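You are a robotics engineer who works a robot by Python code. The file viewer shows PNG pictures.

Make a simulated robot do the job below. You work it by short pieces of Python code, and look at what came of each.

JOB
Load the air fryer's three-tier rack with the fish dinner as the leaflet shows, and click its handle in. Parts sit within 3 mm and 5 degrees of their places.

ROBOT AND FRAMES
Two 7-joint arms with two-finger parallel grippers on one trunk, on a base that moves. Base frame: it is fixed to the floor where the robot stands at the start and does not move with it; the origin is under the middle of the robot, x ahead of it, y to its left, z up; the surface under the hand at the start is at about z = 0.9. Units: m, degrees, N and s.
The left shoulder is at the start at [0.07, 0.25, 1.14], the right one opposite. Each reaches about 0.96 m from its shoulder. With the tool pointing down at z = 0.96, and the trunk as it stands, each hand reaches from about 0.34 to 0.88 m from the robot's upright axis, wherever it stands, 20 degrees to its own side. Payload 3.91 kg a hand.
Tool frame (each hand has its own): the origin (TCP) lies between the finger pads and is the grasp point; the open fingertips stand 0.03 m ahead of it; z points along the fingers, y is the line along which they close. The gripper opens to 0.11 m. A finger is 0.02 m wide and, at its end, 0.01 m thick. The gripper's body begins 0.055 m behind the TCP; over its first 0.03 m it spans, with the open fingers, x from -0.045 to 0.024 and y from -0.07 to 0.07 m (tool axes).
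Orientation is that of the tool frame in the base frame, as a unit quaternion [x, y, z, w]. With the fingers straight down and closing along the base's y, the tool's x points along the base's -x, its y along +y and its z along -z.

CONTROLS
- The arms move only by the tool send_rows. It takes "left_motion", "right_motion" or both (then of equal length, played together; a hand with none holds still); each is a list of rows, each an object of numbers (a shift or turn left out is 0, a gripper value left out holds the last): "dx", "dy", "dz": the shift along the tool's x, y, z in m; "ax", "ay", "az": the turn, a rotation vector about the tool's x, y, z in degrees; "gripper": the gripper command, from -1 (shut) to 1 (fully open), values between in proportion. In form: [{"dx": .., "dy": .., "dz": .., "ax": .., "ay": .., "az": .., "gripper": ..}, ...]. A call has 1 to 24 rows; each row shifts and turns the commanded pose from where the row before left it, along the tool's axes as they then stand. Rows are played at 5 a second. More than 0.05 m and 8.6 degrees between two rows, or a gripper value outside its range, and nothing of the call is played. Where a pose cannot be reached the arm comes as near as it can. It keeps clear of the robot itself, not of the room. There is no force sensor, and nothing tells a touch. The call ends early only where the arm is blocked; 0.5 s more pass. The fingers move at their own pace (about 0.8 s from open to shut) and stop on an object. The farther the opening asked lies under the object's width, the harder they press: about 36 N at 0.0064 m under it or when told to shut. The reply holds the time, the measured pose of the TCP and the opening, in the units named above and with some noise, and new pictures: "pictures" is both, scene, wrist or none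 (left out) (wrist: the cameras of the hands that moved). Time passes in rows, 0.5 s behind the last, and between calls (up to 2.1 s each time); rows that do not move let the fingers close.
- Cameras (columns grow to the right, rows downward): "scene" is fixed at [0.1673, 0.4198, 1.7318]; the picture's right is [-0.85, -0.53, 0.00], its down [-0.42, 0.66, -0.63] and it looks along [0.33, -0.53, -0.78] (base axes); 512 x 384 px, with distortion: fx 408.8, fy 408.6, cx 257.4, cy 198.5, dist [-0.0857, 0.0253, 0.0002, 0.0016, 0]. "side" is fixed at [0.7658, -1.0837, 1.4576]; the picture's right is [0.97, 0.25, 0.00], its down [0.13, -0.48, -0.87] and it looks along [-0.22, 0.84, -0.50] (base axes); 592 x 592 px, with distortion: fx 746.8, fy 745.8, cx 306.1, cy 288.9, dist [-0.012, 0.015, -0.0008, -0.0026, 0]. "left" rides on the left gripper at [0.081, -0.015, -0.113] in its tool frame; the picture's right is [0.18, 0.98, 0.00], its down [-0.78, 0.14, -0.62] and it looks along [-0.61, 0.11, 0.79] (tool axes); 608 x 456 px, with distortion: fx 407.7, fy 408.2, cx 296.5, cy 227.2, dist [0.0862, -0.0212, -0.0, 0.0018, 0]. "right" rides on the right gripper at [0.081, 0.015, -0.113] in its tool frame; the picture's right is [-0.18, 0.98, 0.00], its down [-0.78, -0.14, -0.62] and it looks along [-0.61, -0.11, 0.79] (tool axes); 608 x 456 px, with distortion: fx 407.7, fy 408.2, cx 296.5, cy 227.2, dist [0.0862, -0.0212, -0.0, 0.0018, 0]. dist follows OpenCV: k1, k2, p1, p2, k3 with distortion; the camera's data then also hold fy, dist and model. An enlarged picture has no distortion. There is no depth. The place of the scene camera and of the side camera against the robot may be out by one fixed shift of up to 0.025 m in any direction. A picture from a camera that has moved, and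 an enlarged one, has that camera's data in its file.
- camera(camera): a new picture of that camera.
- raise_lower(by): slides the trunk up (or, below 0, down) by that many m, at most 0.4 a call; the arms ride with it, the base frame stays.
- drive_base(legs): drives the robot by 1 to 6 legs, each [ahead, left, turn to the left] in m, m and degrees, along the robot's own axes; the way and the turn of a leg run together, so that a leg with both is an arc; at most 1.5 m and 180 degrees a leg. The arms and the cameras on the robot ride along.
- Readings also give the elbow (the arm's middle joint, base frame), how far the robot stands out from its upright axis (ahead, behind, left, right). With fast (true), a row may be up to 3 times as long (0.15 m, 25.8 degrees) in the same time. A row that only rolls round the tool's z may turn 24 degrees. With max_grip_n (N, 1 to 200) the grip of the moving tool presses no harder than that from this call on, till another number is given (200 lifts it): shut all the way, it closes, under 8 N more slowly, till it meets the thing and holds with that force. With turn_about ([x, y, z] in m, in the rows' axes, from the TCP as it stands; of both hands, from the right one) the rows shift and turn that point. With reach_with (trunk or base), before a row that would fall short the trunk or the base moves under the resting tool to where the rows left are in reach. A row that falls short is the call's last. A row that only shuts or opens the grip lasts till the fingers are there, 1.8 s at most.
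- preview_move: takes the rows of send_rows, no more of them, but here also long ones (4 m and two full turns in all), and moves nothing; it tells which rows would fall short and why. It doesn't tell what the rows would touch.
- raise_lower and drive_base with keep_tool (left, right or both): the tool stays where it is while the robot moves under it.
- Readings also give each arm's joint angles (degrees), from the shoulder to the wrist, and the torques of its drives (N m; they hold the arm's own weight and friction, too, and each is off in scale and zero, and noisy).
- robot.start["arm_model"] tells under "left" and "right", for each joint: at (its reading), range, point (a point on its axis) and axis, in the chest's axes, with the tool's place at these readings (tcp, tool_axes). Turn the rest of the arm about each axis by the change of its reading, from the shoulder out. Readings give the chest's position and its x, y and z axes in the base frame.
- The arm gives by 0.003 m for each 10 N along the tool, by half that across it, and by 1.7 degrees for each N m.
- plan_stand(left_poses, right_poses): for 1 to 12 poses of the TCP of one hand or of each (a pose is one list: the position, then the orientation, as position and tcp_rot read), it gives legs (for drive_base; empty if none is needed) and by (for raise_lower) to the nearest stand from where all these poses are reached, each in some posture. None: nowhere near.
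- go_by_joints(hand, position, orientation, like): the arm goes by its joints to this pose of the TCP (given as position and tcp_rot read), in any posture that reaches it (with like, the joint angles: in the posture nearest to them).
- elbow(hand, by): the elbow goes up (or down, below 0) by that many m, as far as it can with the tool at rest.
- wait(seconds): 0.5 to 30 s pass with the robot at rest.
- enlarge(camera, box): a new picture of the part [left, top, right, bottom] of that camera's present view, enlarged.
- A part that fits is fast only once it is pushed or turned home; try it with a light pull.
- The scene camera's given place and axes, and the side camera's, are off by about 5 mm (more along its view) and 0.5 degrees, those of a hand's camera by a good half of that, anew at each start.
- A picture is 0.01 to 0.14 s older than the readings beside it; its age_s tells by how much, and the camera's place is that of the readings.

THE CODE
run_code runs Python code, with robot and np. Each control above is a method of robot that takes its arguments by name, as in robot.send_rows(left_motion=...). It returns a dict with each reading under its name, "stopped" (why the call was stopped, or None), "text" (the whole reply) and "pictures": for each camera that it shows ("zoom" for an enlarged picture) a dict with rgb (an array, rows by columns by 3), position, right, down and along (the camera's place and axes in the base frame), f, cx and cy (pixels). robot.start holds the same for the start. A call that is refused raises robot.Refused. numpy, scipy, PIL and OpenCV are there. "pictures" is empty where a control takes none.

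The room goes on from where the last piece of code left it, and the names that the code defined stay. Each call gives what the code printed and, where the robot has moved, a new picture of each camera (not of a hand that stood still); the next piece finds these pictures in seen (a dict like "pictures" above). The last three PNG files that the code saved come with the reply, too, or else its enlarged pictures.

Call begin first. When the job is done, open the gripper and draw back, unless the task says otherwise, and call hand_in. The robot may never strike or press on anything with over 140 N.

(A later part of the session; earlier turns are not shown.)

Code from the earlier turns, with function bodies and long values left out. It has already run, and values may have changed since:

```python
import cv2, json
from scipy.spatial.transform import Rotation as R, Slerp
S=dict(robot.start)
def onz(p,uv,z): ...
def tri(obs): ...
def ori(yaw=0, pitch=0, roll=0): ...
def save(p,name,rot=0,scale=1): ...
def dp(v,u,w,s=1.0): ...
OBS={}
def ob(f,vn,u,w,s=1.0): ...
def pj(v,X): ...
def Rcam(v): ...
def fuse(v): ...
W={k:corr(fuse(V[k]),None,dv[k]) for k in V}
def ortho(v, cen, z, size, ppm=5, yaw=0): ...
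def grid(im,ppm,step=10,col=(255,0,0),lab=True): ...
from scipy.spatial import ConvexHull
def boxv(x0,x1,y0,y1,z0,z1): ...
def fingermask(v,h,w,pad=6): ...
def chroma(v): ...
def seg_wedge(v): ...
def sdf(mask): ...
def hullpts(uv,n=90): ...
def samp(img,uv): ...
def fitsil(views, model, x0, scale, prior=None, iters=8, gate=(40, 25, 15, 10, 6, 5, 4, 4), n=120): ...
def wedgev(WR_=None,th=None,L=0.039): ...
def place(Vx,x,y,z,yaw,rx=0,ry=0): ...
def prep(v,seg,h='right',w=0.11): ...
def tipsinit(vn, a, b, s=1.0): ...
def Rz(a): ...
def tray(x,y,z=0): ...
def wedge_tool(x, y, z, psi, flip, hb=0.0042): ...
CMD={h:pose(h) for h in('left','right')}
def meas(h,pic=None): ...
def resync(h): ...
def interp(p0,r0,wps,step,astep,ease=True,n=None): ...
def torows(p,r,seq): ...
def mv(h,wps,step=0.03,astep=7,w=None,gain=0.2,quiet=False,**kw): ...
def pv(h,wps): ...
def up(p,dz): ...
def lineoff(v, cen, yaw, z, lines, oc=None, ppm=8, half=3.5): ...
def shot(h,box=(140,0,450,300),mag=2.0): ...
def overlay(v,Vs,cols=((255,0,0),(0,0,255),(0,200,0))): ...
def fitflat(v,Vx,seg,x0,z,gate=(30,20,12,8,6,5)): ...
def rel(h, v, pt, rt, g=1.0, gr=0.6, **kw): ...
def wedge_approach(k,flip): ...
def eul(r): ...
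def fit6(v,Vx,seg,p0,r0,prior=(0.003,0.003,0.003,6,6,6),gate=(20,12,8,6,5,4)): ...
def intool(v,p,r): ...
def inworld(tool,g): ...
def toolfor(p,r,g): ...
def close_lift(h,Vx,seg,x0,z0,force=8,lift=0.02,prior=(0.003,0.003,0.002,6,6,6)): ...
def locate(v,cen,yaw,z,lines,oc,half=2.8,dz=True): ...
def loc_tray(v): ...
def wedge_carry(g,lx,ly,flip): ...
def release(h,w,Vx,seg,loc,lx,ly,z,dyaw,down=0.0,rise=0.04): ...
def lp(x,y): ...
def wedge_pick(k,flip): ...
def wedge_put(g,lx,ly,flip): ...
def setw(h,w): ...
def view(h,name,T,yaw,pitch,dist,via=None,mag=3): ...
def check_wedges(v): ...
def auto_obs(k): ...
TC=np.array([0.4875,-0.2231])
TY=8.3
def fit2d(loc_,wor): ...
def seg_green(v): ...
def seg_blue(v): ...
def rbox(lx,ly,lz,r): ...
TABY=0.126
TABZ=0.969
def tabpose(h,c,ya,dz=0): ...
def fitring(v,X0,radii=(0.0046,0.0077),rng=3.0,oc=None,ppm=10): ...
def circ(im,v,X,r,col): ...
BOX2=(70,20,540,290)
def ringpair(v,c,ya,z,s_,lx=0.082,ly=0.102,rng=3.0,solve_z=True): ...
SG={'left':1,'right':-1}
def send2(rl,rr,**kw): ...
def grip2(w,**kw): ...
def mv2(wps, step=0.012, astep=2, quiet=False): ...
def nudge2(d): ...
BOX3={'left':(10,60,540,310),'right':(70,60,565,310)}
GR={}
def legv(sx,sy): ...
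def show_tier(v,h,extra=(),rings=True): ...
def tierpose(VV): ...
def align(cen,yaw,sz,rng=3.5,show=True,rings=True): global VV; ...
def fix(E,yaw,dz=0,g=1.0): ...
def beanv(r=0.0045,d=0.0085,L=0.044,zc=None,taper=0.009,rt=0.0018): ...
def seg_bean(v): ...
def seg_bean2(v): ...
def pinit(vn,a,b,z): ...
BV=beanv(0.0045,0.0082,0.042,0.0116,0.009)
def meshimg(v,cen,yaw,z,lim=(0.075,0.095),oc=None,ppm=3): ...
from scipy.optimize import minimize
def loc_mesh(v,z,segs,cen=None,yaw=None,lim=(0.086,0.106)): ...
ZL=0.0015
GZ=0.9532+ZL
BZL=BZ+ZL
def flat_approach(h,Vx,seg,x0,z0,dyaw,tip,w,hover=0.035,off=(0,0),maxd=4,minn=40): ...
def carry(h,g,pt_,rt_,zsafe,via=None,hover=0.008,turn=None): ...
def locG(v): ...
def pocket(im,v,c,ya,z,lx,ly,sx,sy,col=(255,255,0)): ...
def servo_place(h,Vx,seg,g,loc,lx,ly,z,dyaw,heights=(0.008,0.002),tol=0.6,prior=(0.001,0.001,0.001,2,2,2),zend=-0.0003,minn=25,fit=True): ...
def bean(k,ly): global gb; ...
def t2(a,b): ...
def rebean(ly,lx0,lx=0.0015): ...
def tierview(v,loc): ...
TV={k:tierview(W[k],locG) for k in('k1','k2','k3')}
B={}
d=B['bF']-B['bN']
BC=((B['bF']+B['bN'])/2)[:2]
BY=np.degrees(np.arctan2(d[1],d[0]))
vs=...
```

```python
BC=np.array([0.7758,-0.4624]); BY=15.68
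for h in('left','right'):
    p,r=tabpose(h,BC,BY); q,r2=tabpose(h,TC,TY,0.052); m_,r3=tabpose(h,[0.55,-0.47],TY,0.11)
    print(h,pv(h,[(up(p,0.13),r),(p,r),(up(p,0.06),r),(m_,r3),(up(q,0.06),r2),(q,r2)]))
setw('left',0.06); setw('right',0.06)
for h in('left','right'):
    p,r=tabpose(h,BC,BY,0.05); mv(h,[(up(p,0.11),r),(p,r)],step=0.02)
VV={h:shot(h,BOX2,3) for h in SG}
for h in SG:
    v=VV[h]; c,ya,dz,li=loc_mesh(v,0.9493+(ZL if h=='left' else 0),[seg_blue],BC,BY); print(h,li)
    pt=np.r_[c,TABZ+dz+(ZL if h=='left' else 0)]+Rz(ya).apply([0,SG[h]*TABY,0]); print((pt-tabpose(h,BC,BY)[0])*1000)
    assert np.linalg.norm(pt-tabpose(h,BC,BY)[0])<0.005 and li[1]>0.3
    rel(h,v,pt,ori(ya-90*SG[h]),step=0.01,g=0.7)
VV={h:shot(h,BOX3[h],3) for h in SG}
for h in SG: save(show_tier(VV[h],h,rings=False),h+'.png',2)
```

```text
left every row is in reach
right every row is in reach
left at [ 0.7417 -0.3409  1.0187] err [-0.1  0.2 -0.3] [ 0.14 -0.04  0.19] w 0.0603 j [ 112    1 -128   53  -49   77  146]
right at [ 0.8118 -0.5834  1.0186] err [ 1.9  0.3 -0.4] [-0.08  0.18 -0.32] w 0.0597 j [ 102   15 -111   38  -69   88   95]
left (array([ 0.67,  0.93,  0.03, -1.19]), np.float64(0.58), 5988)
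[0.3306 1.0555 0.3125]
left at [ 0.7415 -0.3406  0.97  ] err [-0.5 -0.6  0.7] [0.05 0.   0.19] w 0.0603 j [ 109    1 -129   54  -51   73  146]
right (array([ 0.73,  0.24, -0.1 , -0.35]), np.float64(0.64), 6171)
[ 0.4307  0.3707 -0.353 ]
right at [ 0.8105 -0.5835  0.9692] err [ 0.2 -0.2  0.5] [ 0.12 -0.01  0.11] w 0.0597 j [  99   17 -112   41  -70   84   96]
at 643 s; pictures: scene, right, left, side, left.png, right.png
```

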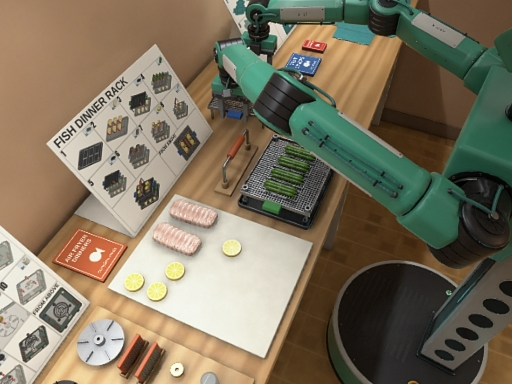

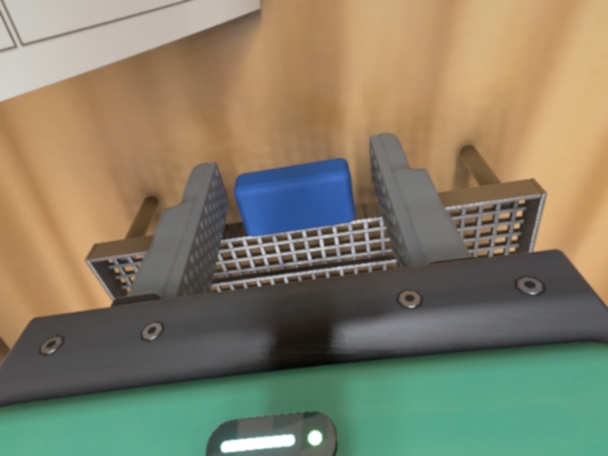

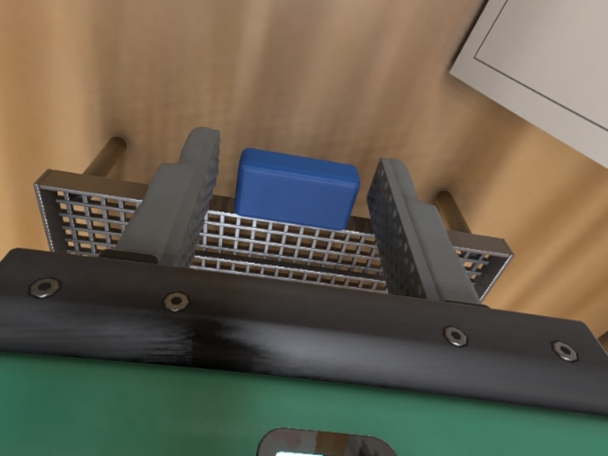

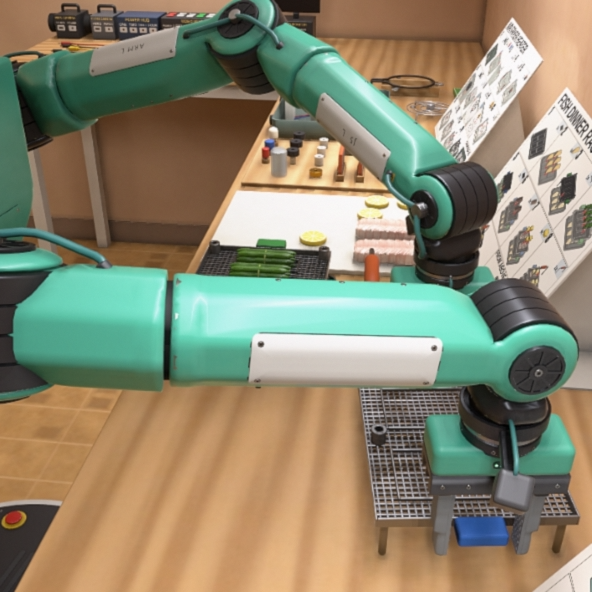

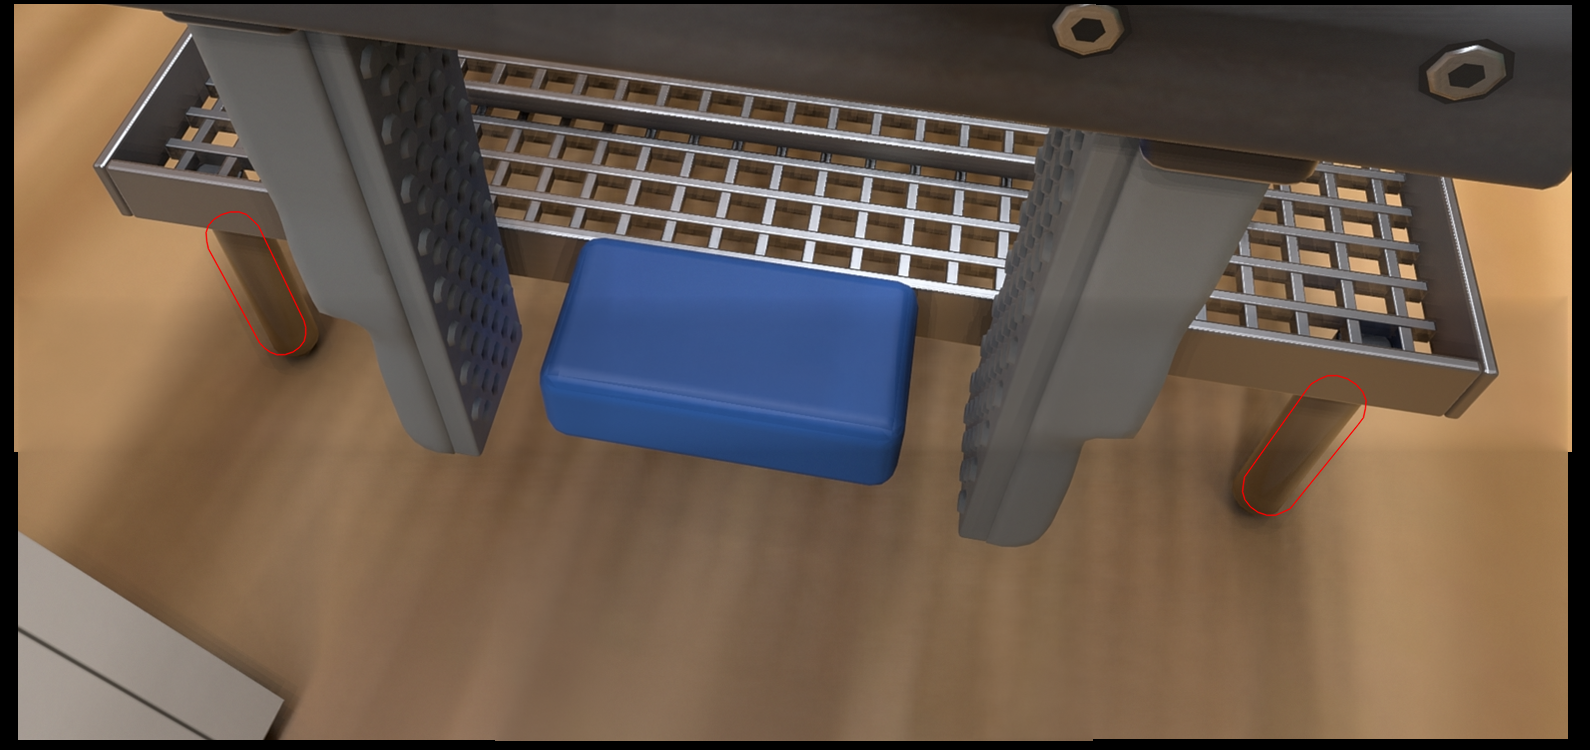

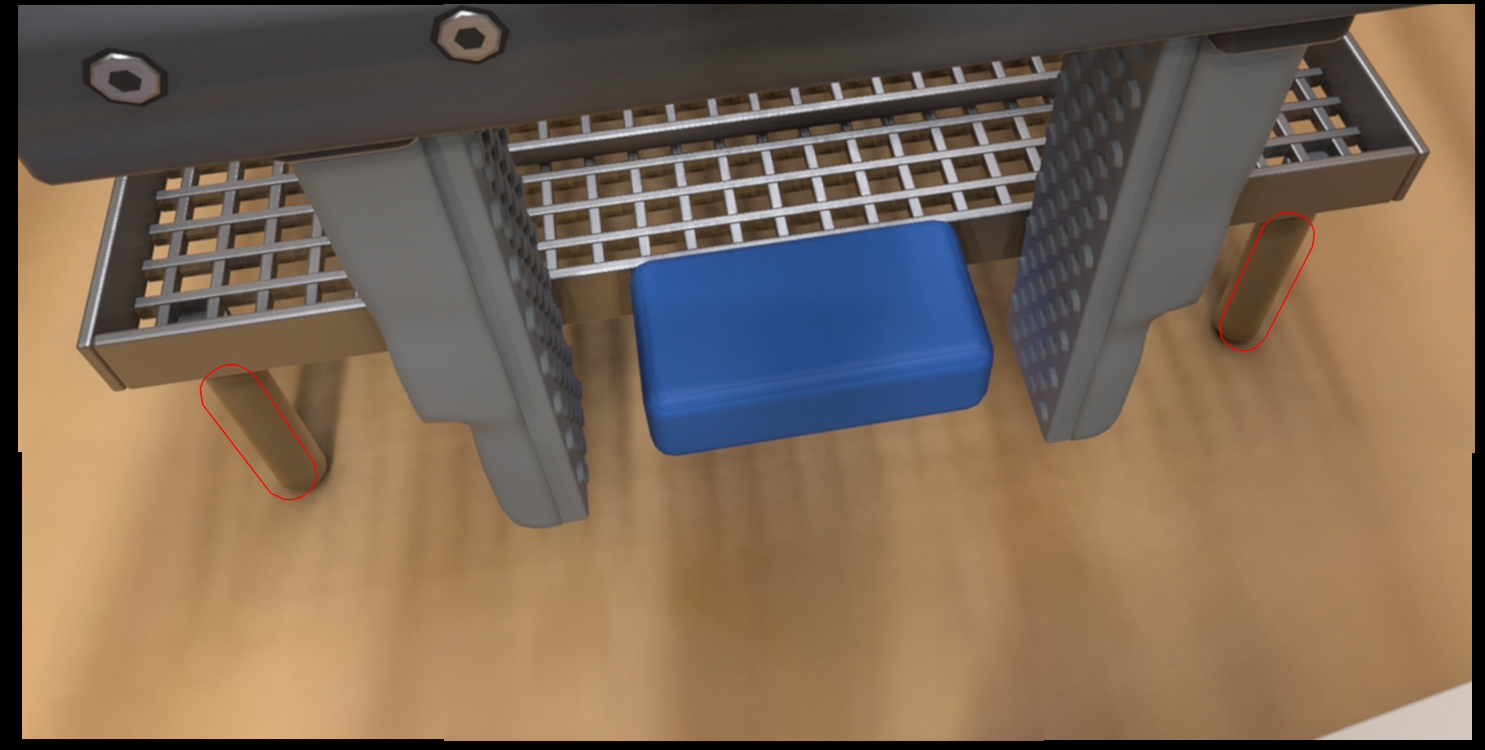

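```python
import inspect
print(BOX2,BOX3,SG,TABZ,TABY,ZL,BZL,GZ)
VV={h:shot(h,BOX3[h],3) for h in SG}
for h in SG: save(show_tier(VV[h],h,rings=False),h+'.png',2)
```

```text
(70, 20, 540, 290) {'left': (10, 60, 540, 310), 'right': (70, 60, 565, 310)} {'left': 1, 'right': -1} 0.969 0.126 0.0015 0.9105 0.9547
at 644 s; pictures: scene, side, left.png, right.png
```

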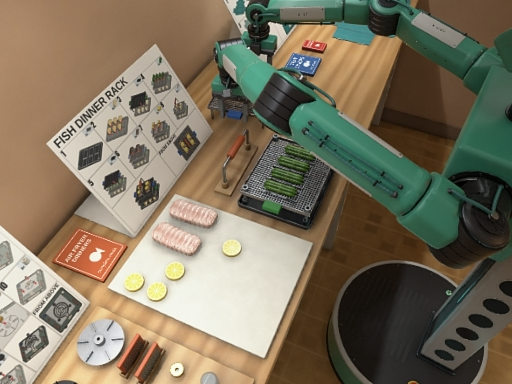

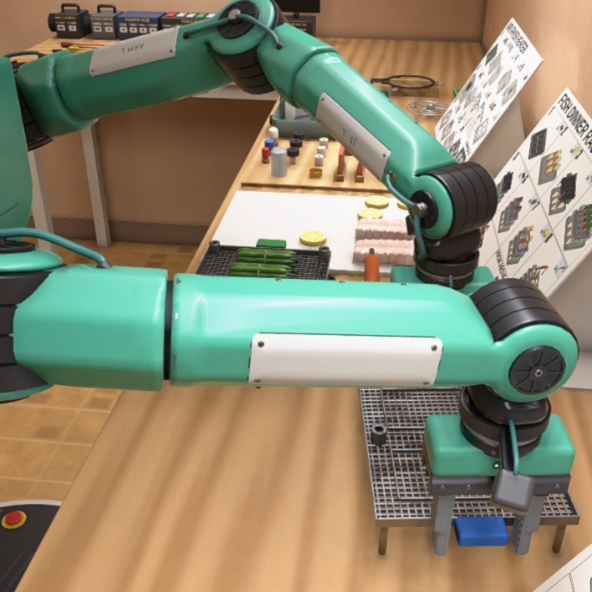

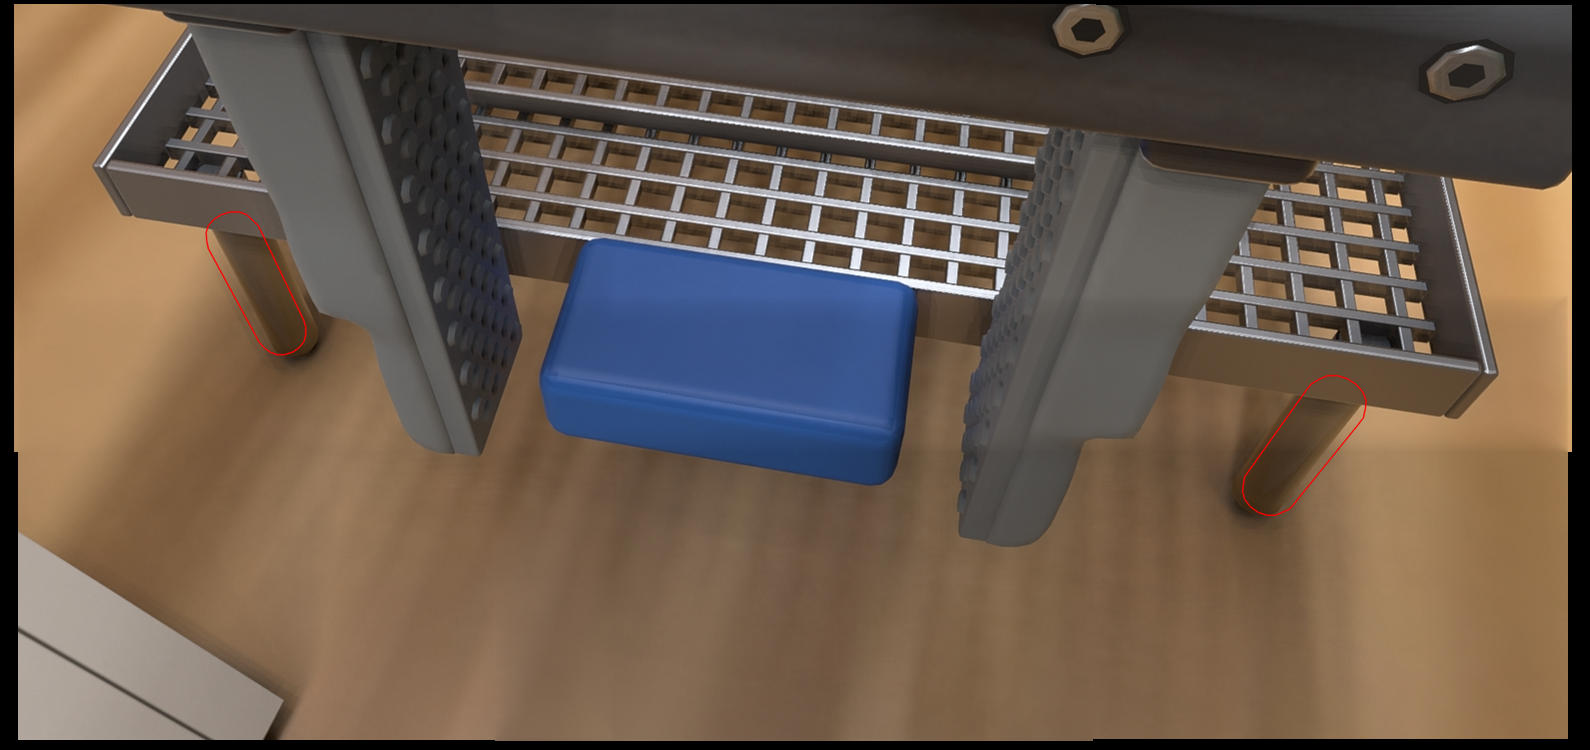

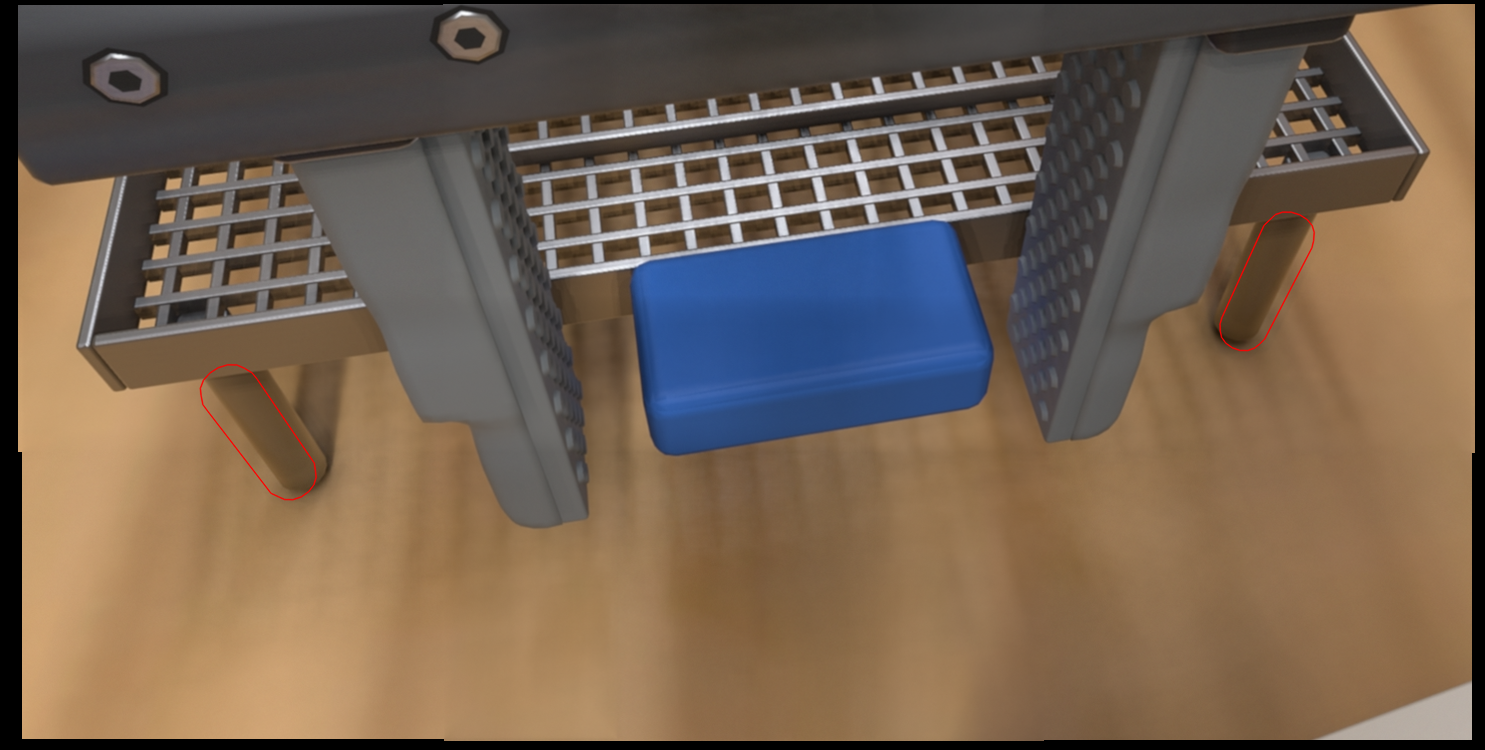

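```python
grip2(0,max_grip_n=20)
robot.wait(seconds=0.5)
VV={h:shot(h,BOX3[h],3) for h in SG}
for h in SG: save(show_tier(VV[h],h,rings=False),h+'.png',2)
for h in SG:
    print(h,VV[h]['tool'][0],CMD[h][0],S[h+'_gripper_width'])
```

```text
widths 0.0434 0.0435
left [ 0.7415 -0.3392  0.9699] [ 0.7421 -0.34    0.9693] 0.0434
right [ 0.8091 -0.585   0.9682] [ 0.8103 -0.5833  0.9686] 0.0435
at 648 s; pictures: scene, right, left, side, left.png, right.png
```

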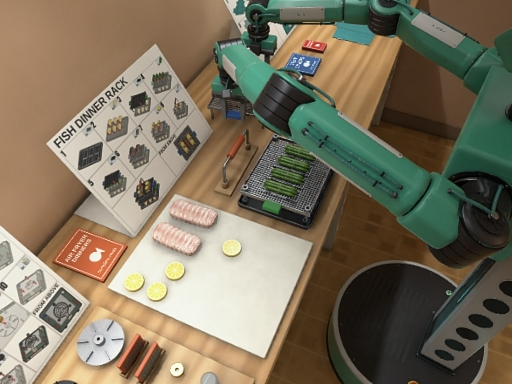

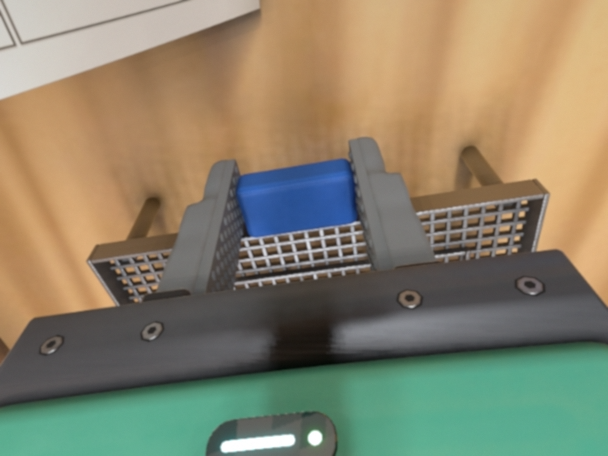

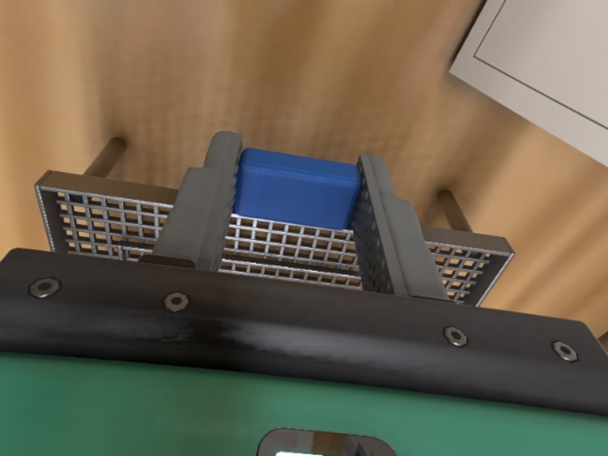

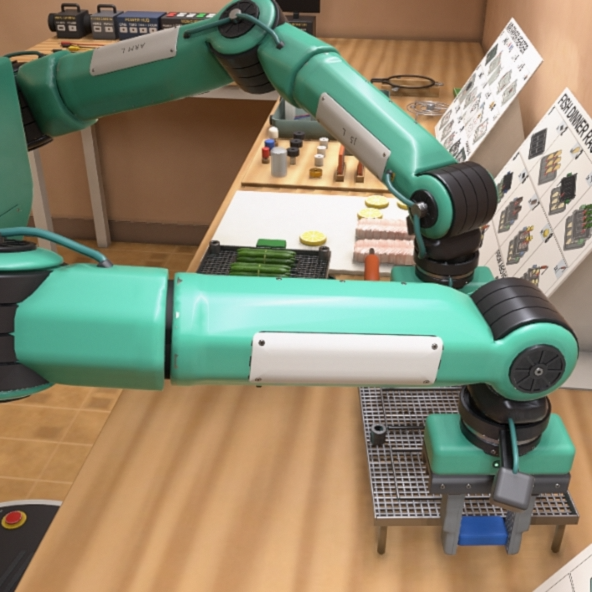

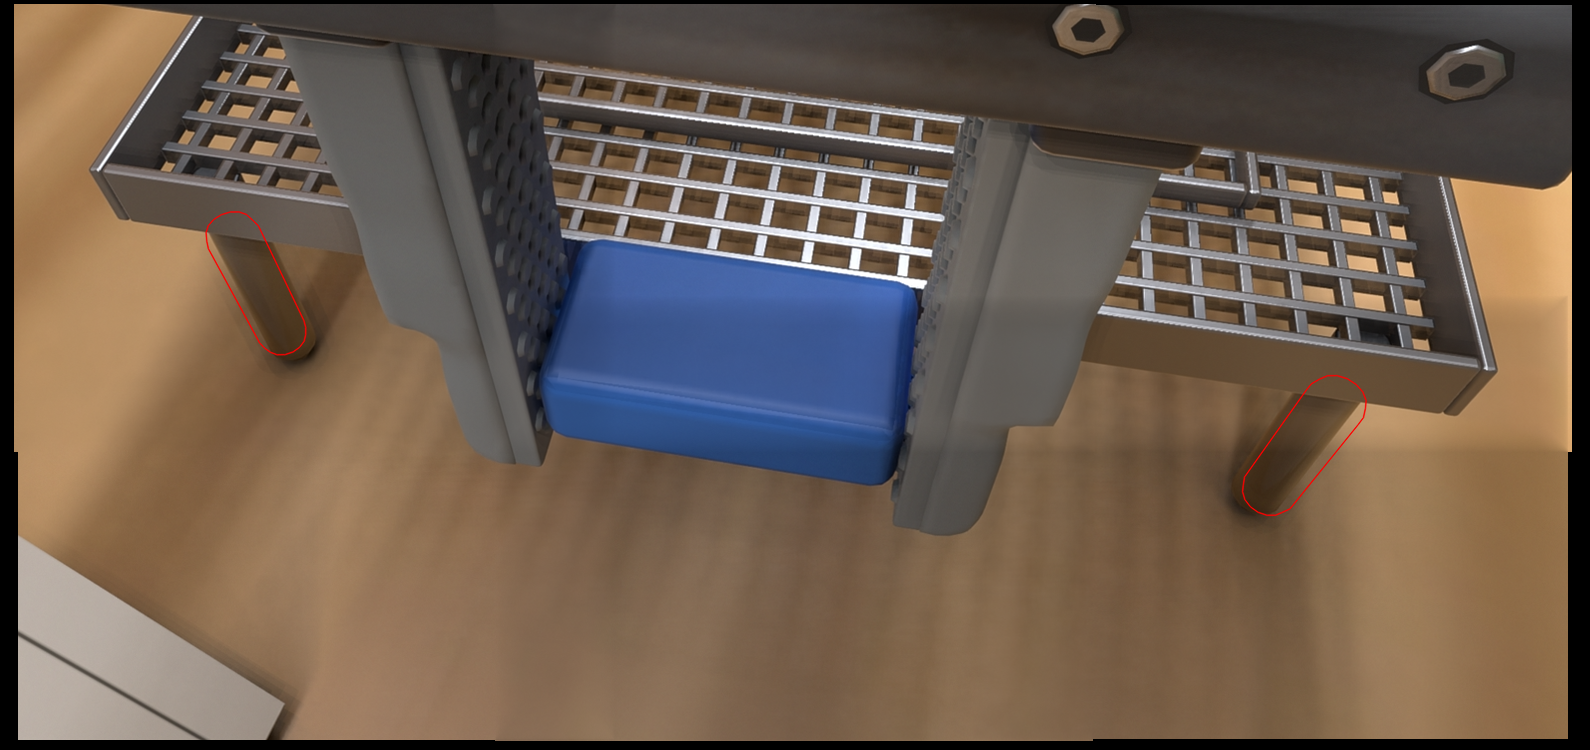

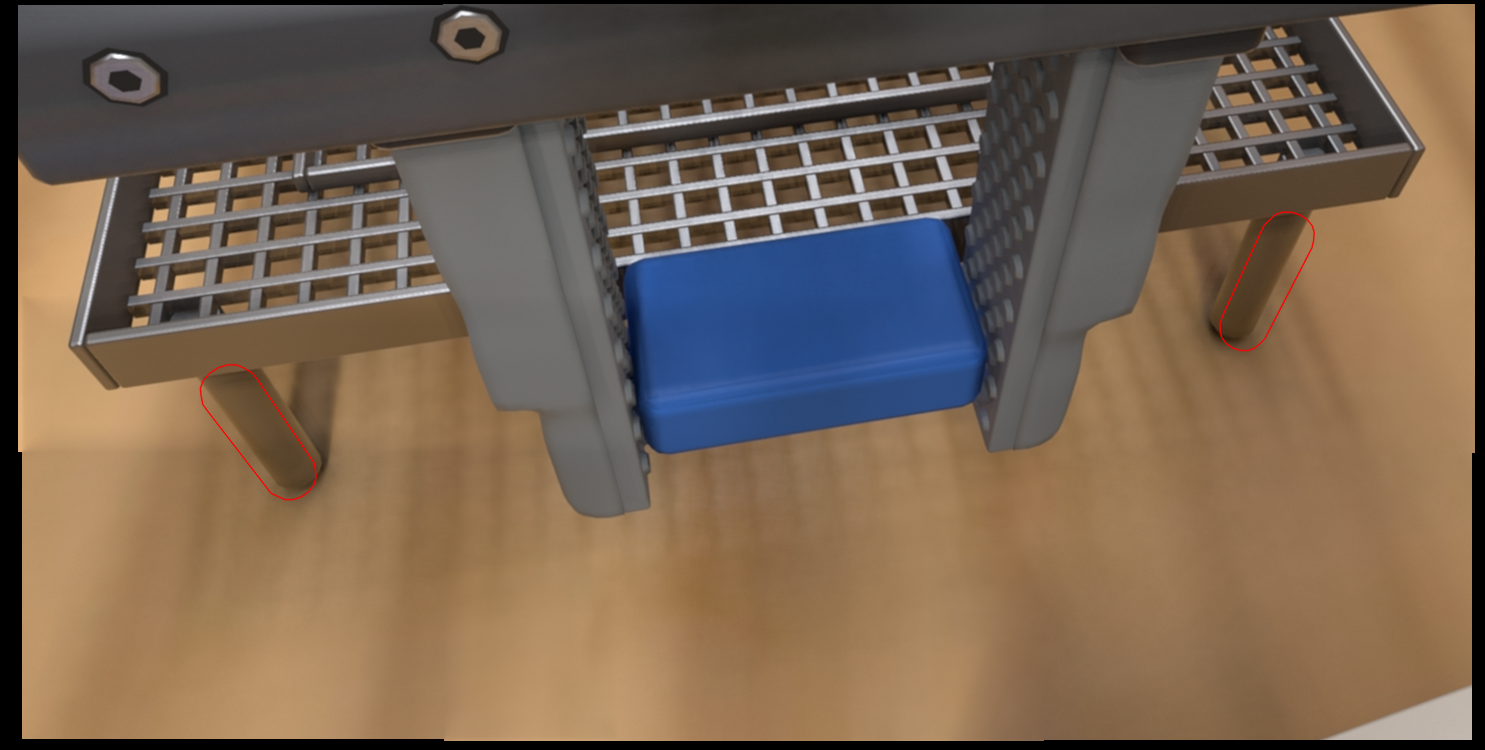

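```python
mv2([([0,0,0.008],0),([0,0,0.025],0)],step=0.005)
VV={h:shot(h,BOX3[h],3) for h in SG}
for h in SG: save(show_tier(VV[h],h,rings=False),h+'.png',2)
print(VV['left']['rgb'].shape, VV['left']['f'])
```

```text
left [ 0.7417 -0.3386  0.9956] err [-0.4  1.5  1.3] [ 0.    0.04 -0.69] 0.0434 [ 110    1 -128   54  -50   75  145]
right [ 0.8079 -0.5847  0.9933] err [-2.4 -1.4 -0.4] [-0.25  0.09 -0.37] 0.0435 [ 101   17 -111   41  -70   86   97]
(750, 1590, 3) 1223.1000244883394
at 651 s; pictures: scene, right, left, side, left.png, right.png
```

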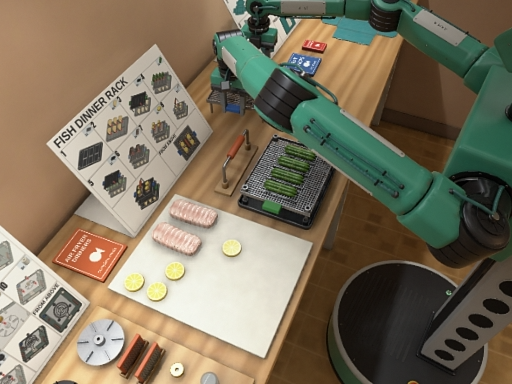

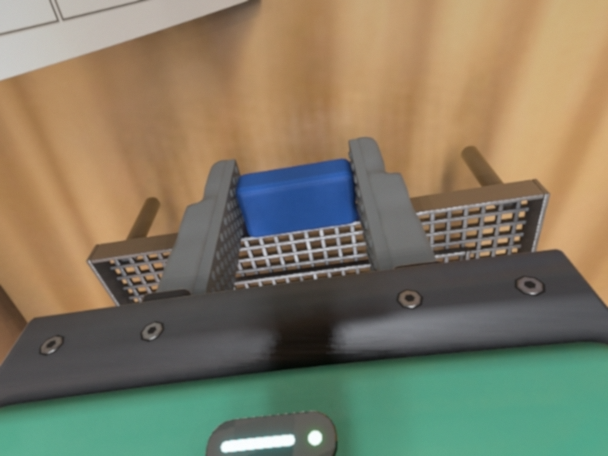

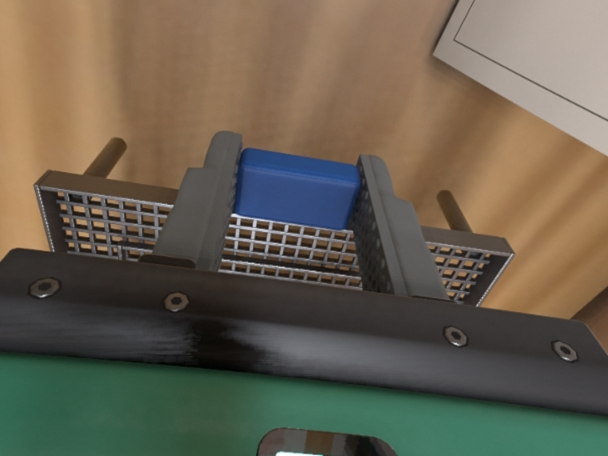

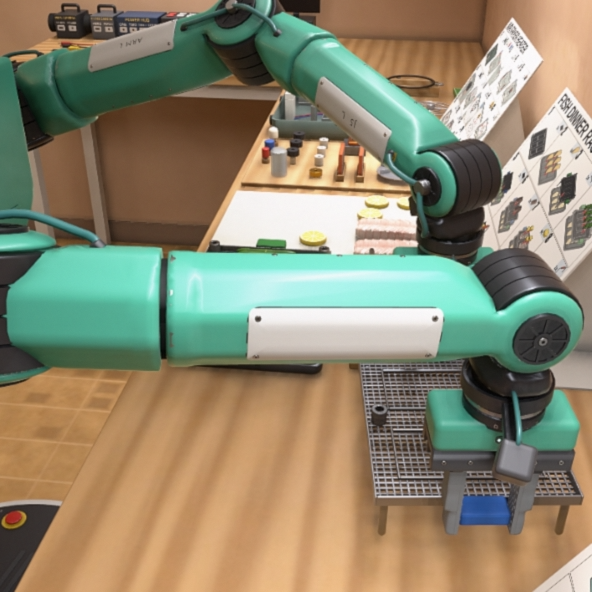

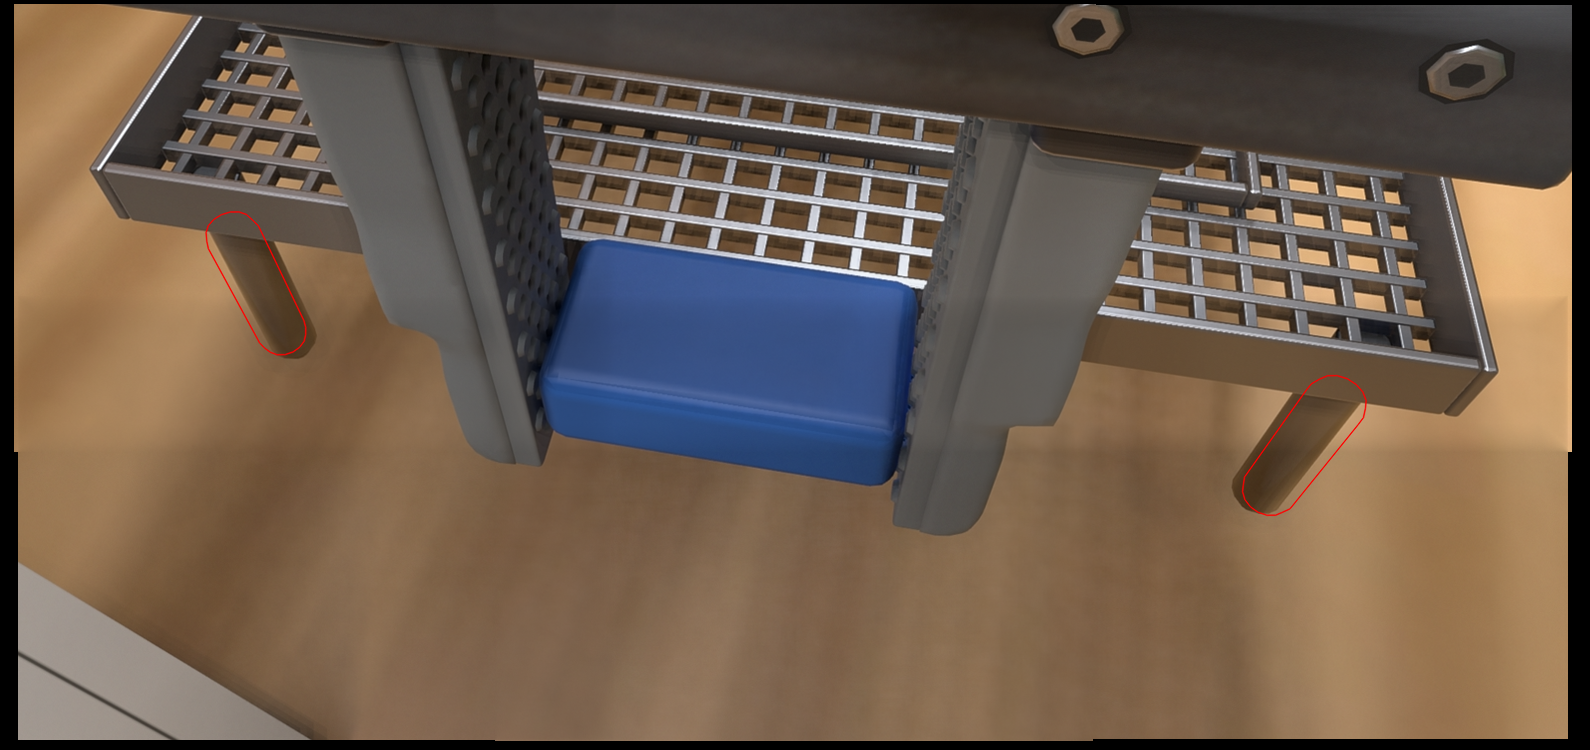

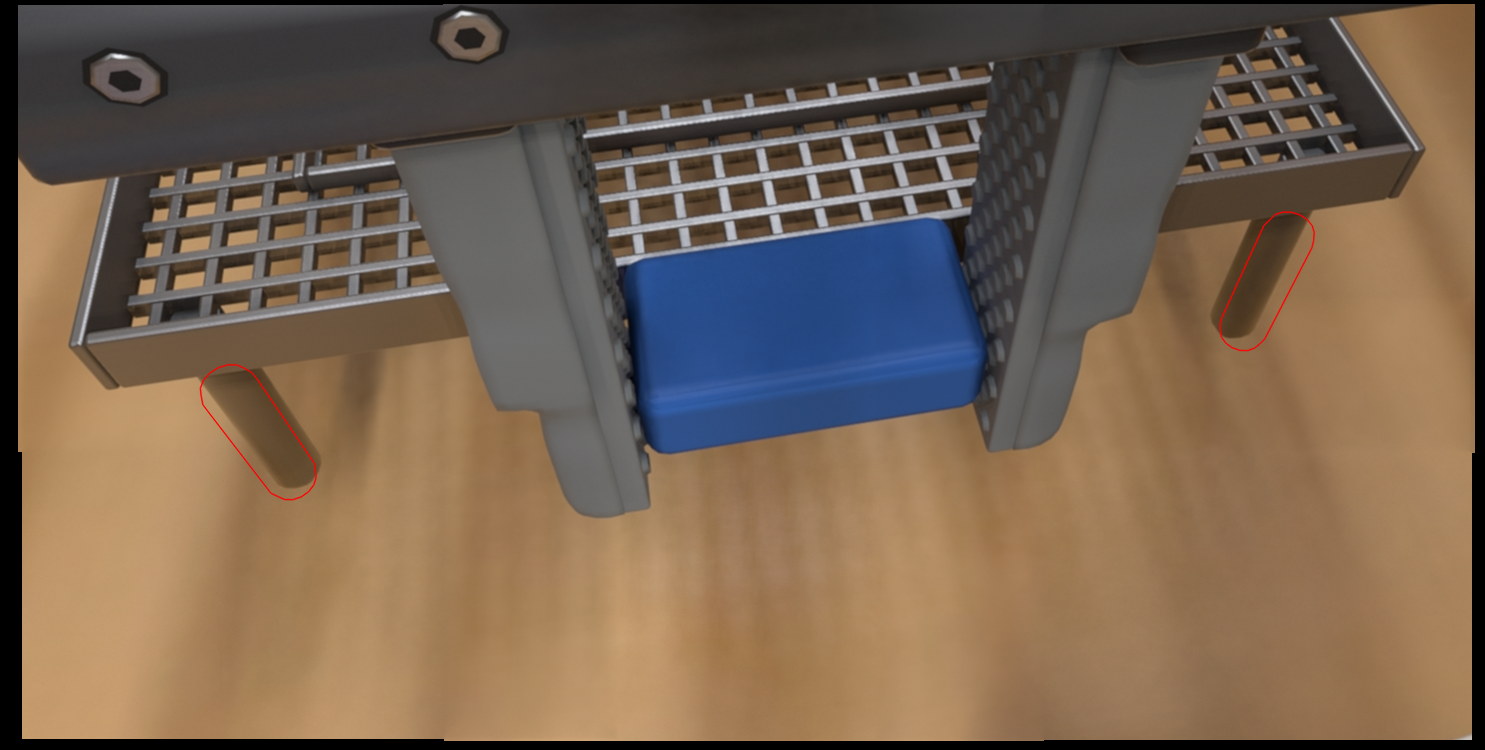

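```python
GRG={h:GR[h] for h in GR}
def fitlegs(v,h,g0):
    g=np.log(cv2.GaussianBlur(cv2.cvtColor(v['rgb'],cv2.COLOR_RGB2GRAY).astype(np.float32),(0,0),1.5)+5); gy,gx=np.gradient(g)
    p0,r0=inworld(v['tool'],g0); piv=p0+r0.apply([0,SG[h]*0.102,0.045])
    def pose_(q):
        D=R.from_rotvec(r0.apply([0,q[4],q[3]]),degrees=True); return piv+D.apply(p0-piv)+r0.apply(q[:3]/1000),D*r0
    def score(q):
        p,r=pose_(np.array(q)); s=0
        for sx in(1,-1):
            uv=pj(v,r.apply(legv(sx,SG[h]))+p); hv=uv[ConvexHull(uv).vertices]; e=np.roll(hv,-1,0)-hv; l=np.linalg.norm(e,axis=1); L=np.r_[0,np.cumsum(l)]; t=(np.arange(200)+.5)/200*L[-1]
            k=np.clip(np.searchsorted(L,t)-1,0,len(hv)-1); P=hv[k]+e[k]*((t-L[k])/l[k])[:,None]; N=np.c_[e[k,1],-e[k,0]]/l[k,None]
            a,b=pj(v,r.apply([[sx*0.082,SG[h]*0.102,0.004],[sx*0.082,SG[h]*0.102,0.030]])+p); u=((P-a)@(b-a))/((b-a)@(b-a)); ok=u<0.8
            d=samp(gx,P[ok])*N[ok,0]+samp(gy,P[ok])*N[ok,1]; s+=np.sqrt(np.clip(d,0,None)+1e-4).mean()
        return -s+0.002*((q[3]/0.4)**2+(q[4]/0.4)**2)
    best=None
    rs=np.random.RandomState(0)
    for i in range(12):
        s=minimize(score,np.r_[rs.uniform(-2,2,3),0,0],method='Nelder-Mead',options=dict(xatol=0.02,fatol=1e-5,initial_simplex=None if 0 else (lambda x:np.vstack([x,x+np.diag([1,1,1,.3,.3])]))(np.r_[rs.uniform(-2,2,3),0,0])))
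        if best is None or s.fun<best.fun: best=s
    p,r=pose_(best.x); print(h,np.round(best.x,2),round(best.fun,3)); return intool(v['tool'],p,r)
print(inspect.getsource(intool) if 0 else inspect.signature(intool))
for h in SG:
    GR[h]=fitlegs(VV[h],h,GRG[h]); print(GR[h][0],np.round(GR[h][1].as_matrix(),4))
    save(show_tier(VV[h],h,rings=False),h+'.png',2)
```

```text
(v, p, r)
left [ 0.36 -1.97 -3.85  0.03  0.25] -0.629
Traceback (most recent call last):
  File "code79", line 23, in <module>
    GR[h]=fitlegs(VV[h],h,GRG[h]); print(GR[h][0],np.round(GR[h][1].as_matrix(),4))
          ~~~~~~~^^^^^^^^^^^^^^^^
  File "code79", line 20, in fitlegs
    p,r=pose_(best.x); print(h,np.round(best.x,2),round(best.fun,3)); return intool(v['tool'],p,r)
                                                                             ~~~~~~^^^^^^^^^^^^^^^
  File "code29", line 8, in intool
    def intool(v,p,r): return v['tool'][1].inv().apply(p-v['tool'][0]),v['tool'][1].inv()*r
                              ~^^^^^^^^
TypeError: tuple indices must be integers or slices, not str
at 651 s; pictures: none, as the robot has not moved
```

```python
src_fix=True
_old_intool=intool
def intool(v,p,r):
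    t=v if isinstance(v,tuple) else v['tool']
    return t[1].inv().apply(p-t[0]),t[1].inv()*r
GL={}
for h in SG:
    GL[h]=fitlegs(VV[h],h,GRG[h]); print(GL[h][0])
    GR[h]=GL[h]
    save(show_tier(VV[h],h,rings=False),h+'.png',2)
    p,r=inworld(VV[h]['tool'],GL[h]); ya=np.degrees(np.arctan2(*r.apply([1,0,0])[1::-1]))
    print(h,p,ya, loc_mesh(VV[h],p[2]+0.0485,[seg_blue],p[:2],ya))
    p,r=inworld(VV[h]['tool'],GRG[h]); ya=np.degrees(np.arctan2(*r.apply([1,0,0])[1::-1]))
    print(h,p,ya, loc_mesh(VV[h],p[2]+0.0485,[seg_blue],p[:2],ya))
print(tierpose(VV))
```

```text
left [ 0.36 -1.97 -3.85  0.03  0.25] -0.629
[-0.1272  0.0001  0.07  ]
left [ 0.7748 -0.4614  0.9256] 14.937425682600212 (array([ 0.7749, -0.4606]), np.float64(15.243244643953757), np.float64(0.0005529223260118653), (array([0.28, 0.71, 0.31, 0.55]), np.float64(0.5), 1803))
left [ 0.774  -0.4595  0.9295] 14.906956579630473 (array([ 0.7748, -0.4603]), np.float64(15.309463482444114), np.float64(-0.002855388210338699), (array([ 0.58, -0.9 ,  0.4 , -2.86]), np.float64(0.47), 1754))
right [-0.12  3.13 -1.18  0.15 -0.16] -0.523
[-0.1284 -0.0001  0.0686]
right [ 0.7742 -0.461   0.9241] 15.061455606941088 (array([ 0.7745, -0.4613]), np.float64(14.987322147954316), np.float64(0.0009103541682412514), (array([ 0.18, -0.27, -0.07,  0.91]), np.float64(0.57), 1682))
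right [ 0.7753 -0.464   0.9253] 14.913578049047063 (array([ 0.7746, -0.4614]), np.float64(14.928765597285912), np.float64(2.190389983651743e-05), (array([0.01, 2.67, 0.02, 0.02]), np.float64(0.54), 1793))
(array([ 0.7746, -0.4612,  0.9248]), np.float64(14.878103967018227), {'left': array([ 0.7485, -0.3628,  0.9252]), 'right': array([ 0.8007, -0.5595,  0.9243])})
at 651 s; pictures: left.png, right.png
```

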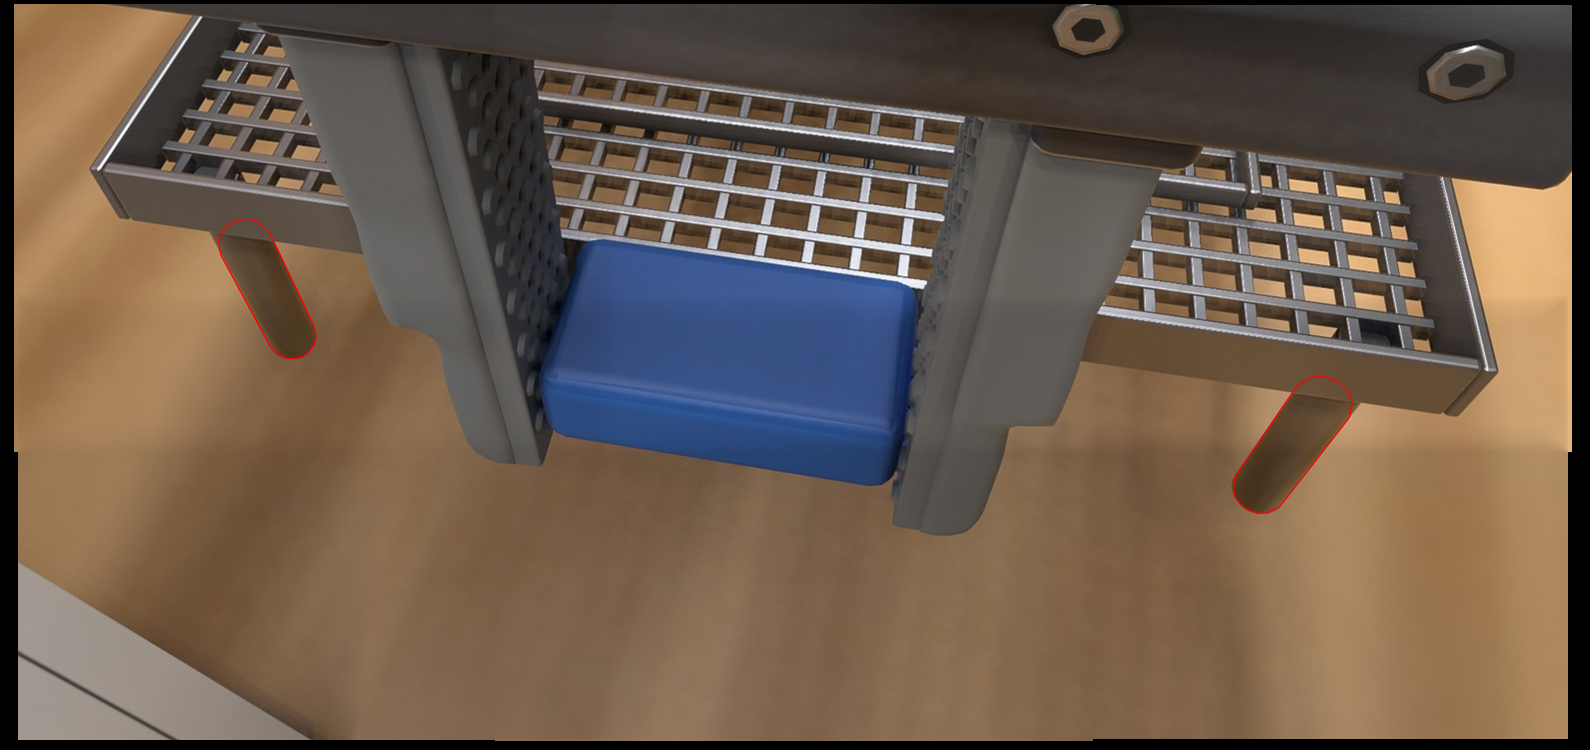

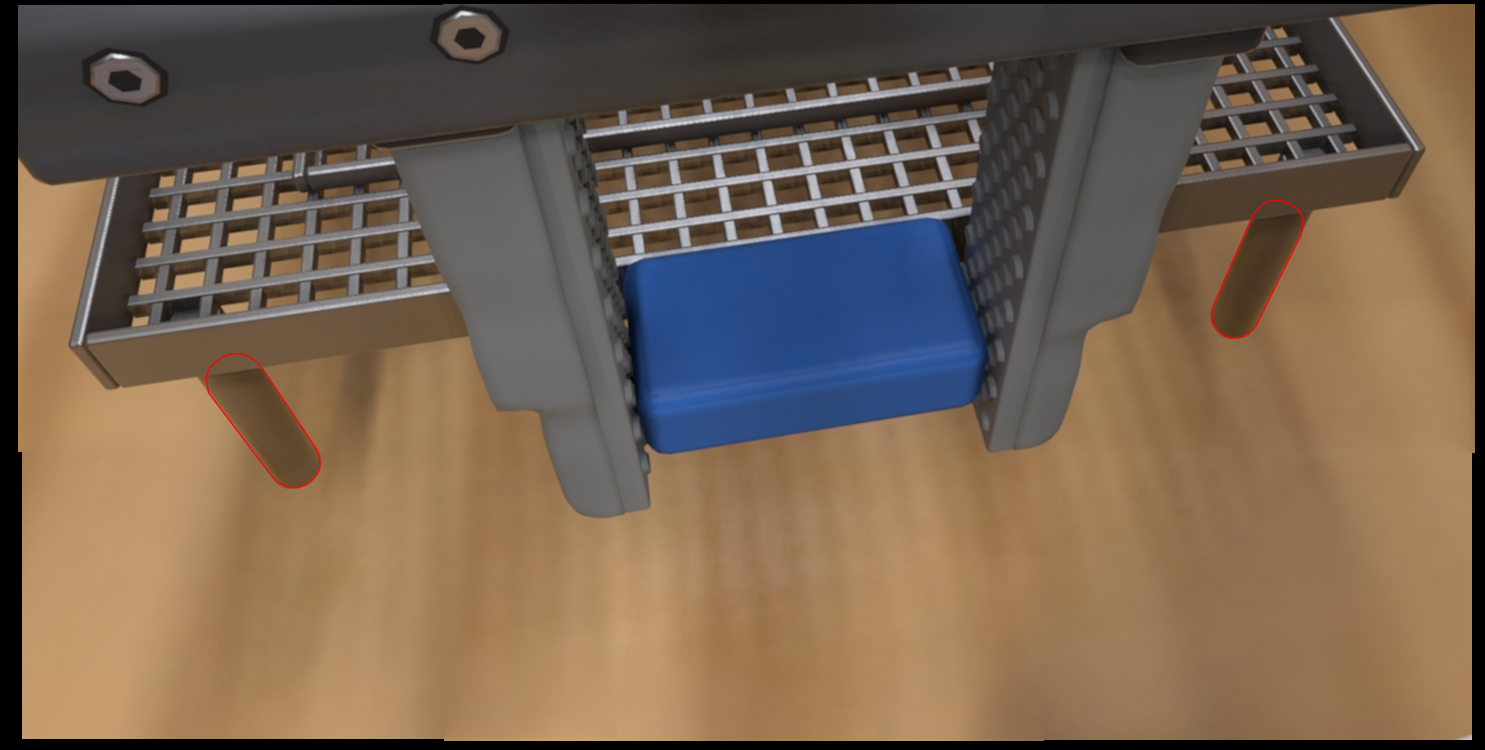

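```python
c,ya,m=tierpose(VV); print(c,ya)
d1=np.array([-0.01,0,0.96-c[2]]); d2=np.r_[0.55-c[0],-0.47-c[1],1.012-c[2]]; d3=np.r_[TC-c[:2],1.012-c[2]]
mv2([(d1,0),(d2,TY-ya)],step=0.015)
VV={h:shot(h,BOX3[h],2) for h in SG}
c,ya,m=tierpose(VV); print(c,ya,m)
mv2([(np.r_[TC-c[:2],1.012-c[2]],TY-ya)],step=0.015)
VV={h:shot(h,BOX3[h],3) for h in SG}
c,ya,m=tierpose(VV); print(c,ya,m)
for h in SG: save(show_tier(VV[h],h,[tray(sx*0.082,SG[h]*0.102,0.9677+(0.0015 if h=='left' else 0)) for sx in(1,-1)],rings=False),h+'.png',2)
```

```text
[ 0.7746 -0.4612  0.9248] 14.878103967018227
left [ 0.5291 -0.3451  1.0817] err [-2.5  0.6  0.2] [-0.06 -0.07  0.02] 0.0434 [ 133   13 -123  100  -49   68  165]
right [ 0.5694 -0.5974  1.0821] err [-2.1 -2.1  1.2] [-0.01  0.05  0.12] 0.0435 [ 122   45 -113  103  -68   86  133]
[ 0.5493 -0.4708  1.0121] 8.814626816610973 {'left': array([ 0.5337, -0.3702,  1.0113]), 'right': array([ 0.5649, -0.5713,  1.0129])}
left [ 0.4704 -0.0953  1.0807] err [-0.5  2.6 -0.8] [-0.22 -0.1  -0.57] 0.0434 [ 140   52 -129  121  -63   79  154]
right [ 0.5057 -0.3473  1.0826] err [-2.9  0.5  1.8] [-0.3  -0.04 -0.38] 0.0435 [ 121   16 -106  101  -61   79  159]
[ 0.4881 -0.221   1.012 ] 7.799504403086536 {'left': array([ 0.4744, -0.1204,  1.0104]), 'right': array([ 0.5019, -0.3215,  1.0136])}
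at 661 s; pictures: scene, right, left, side, left.png, right.png
```

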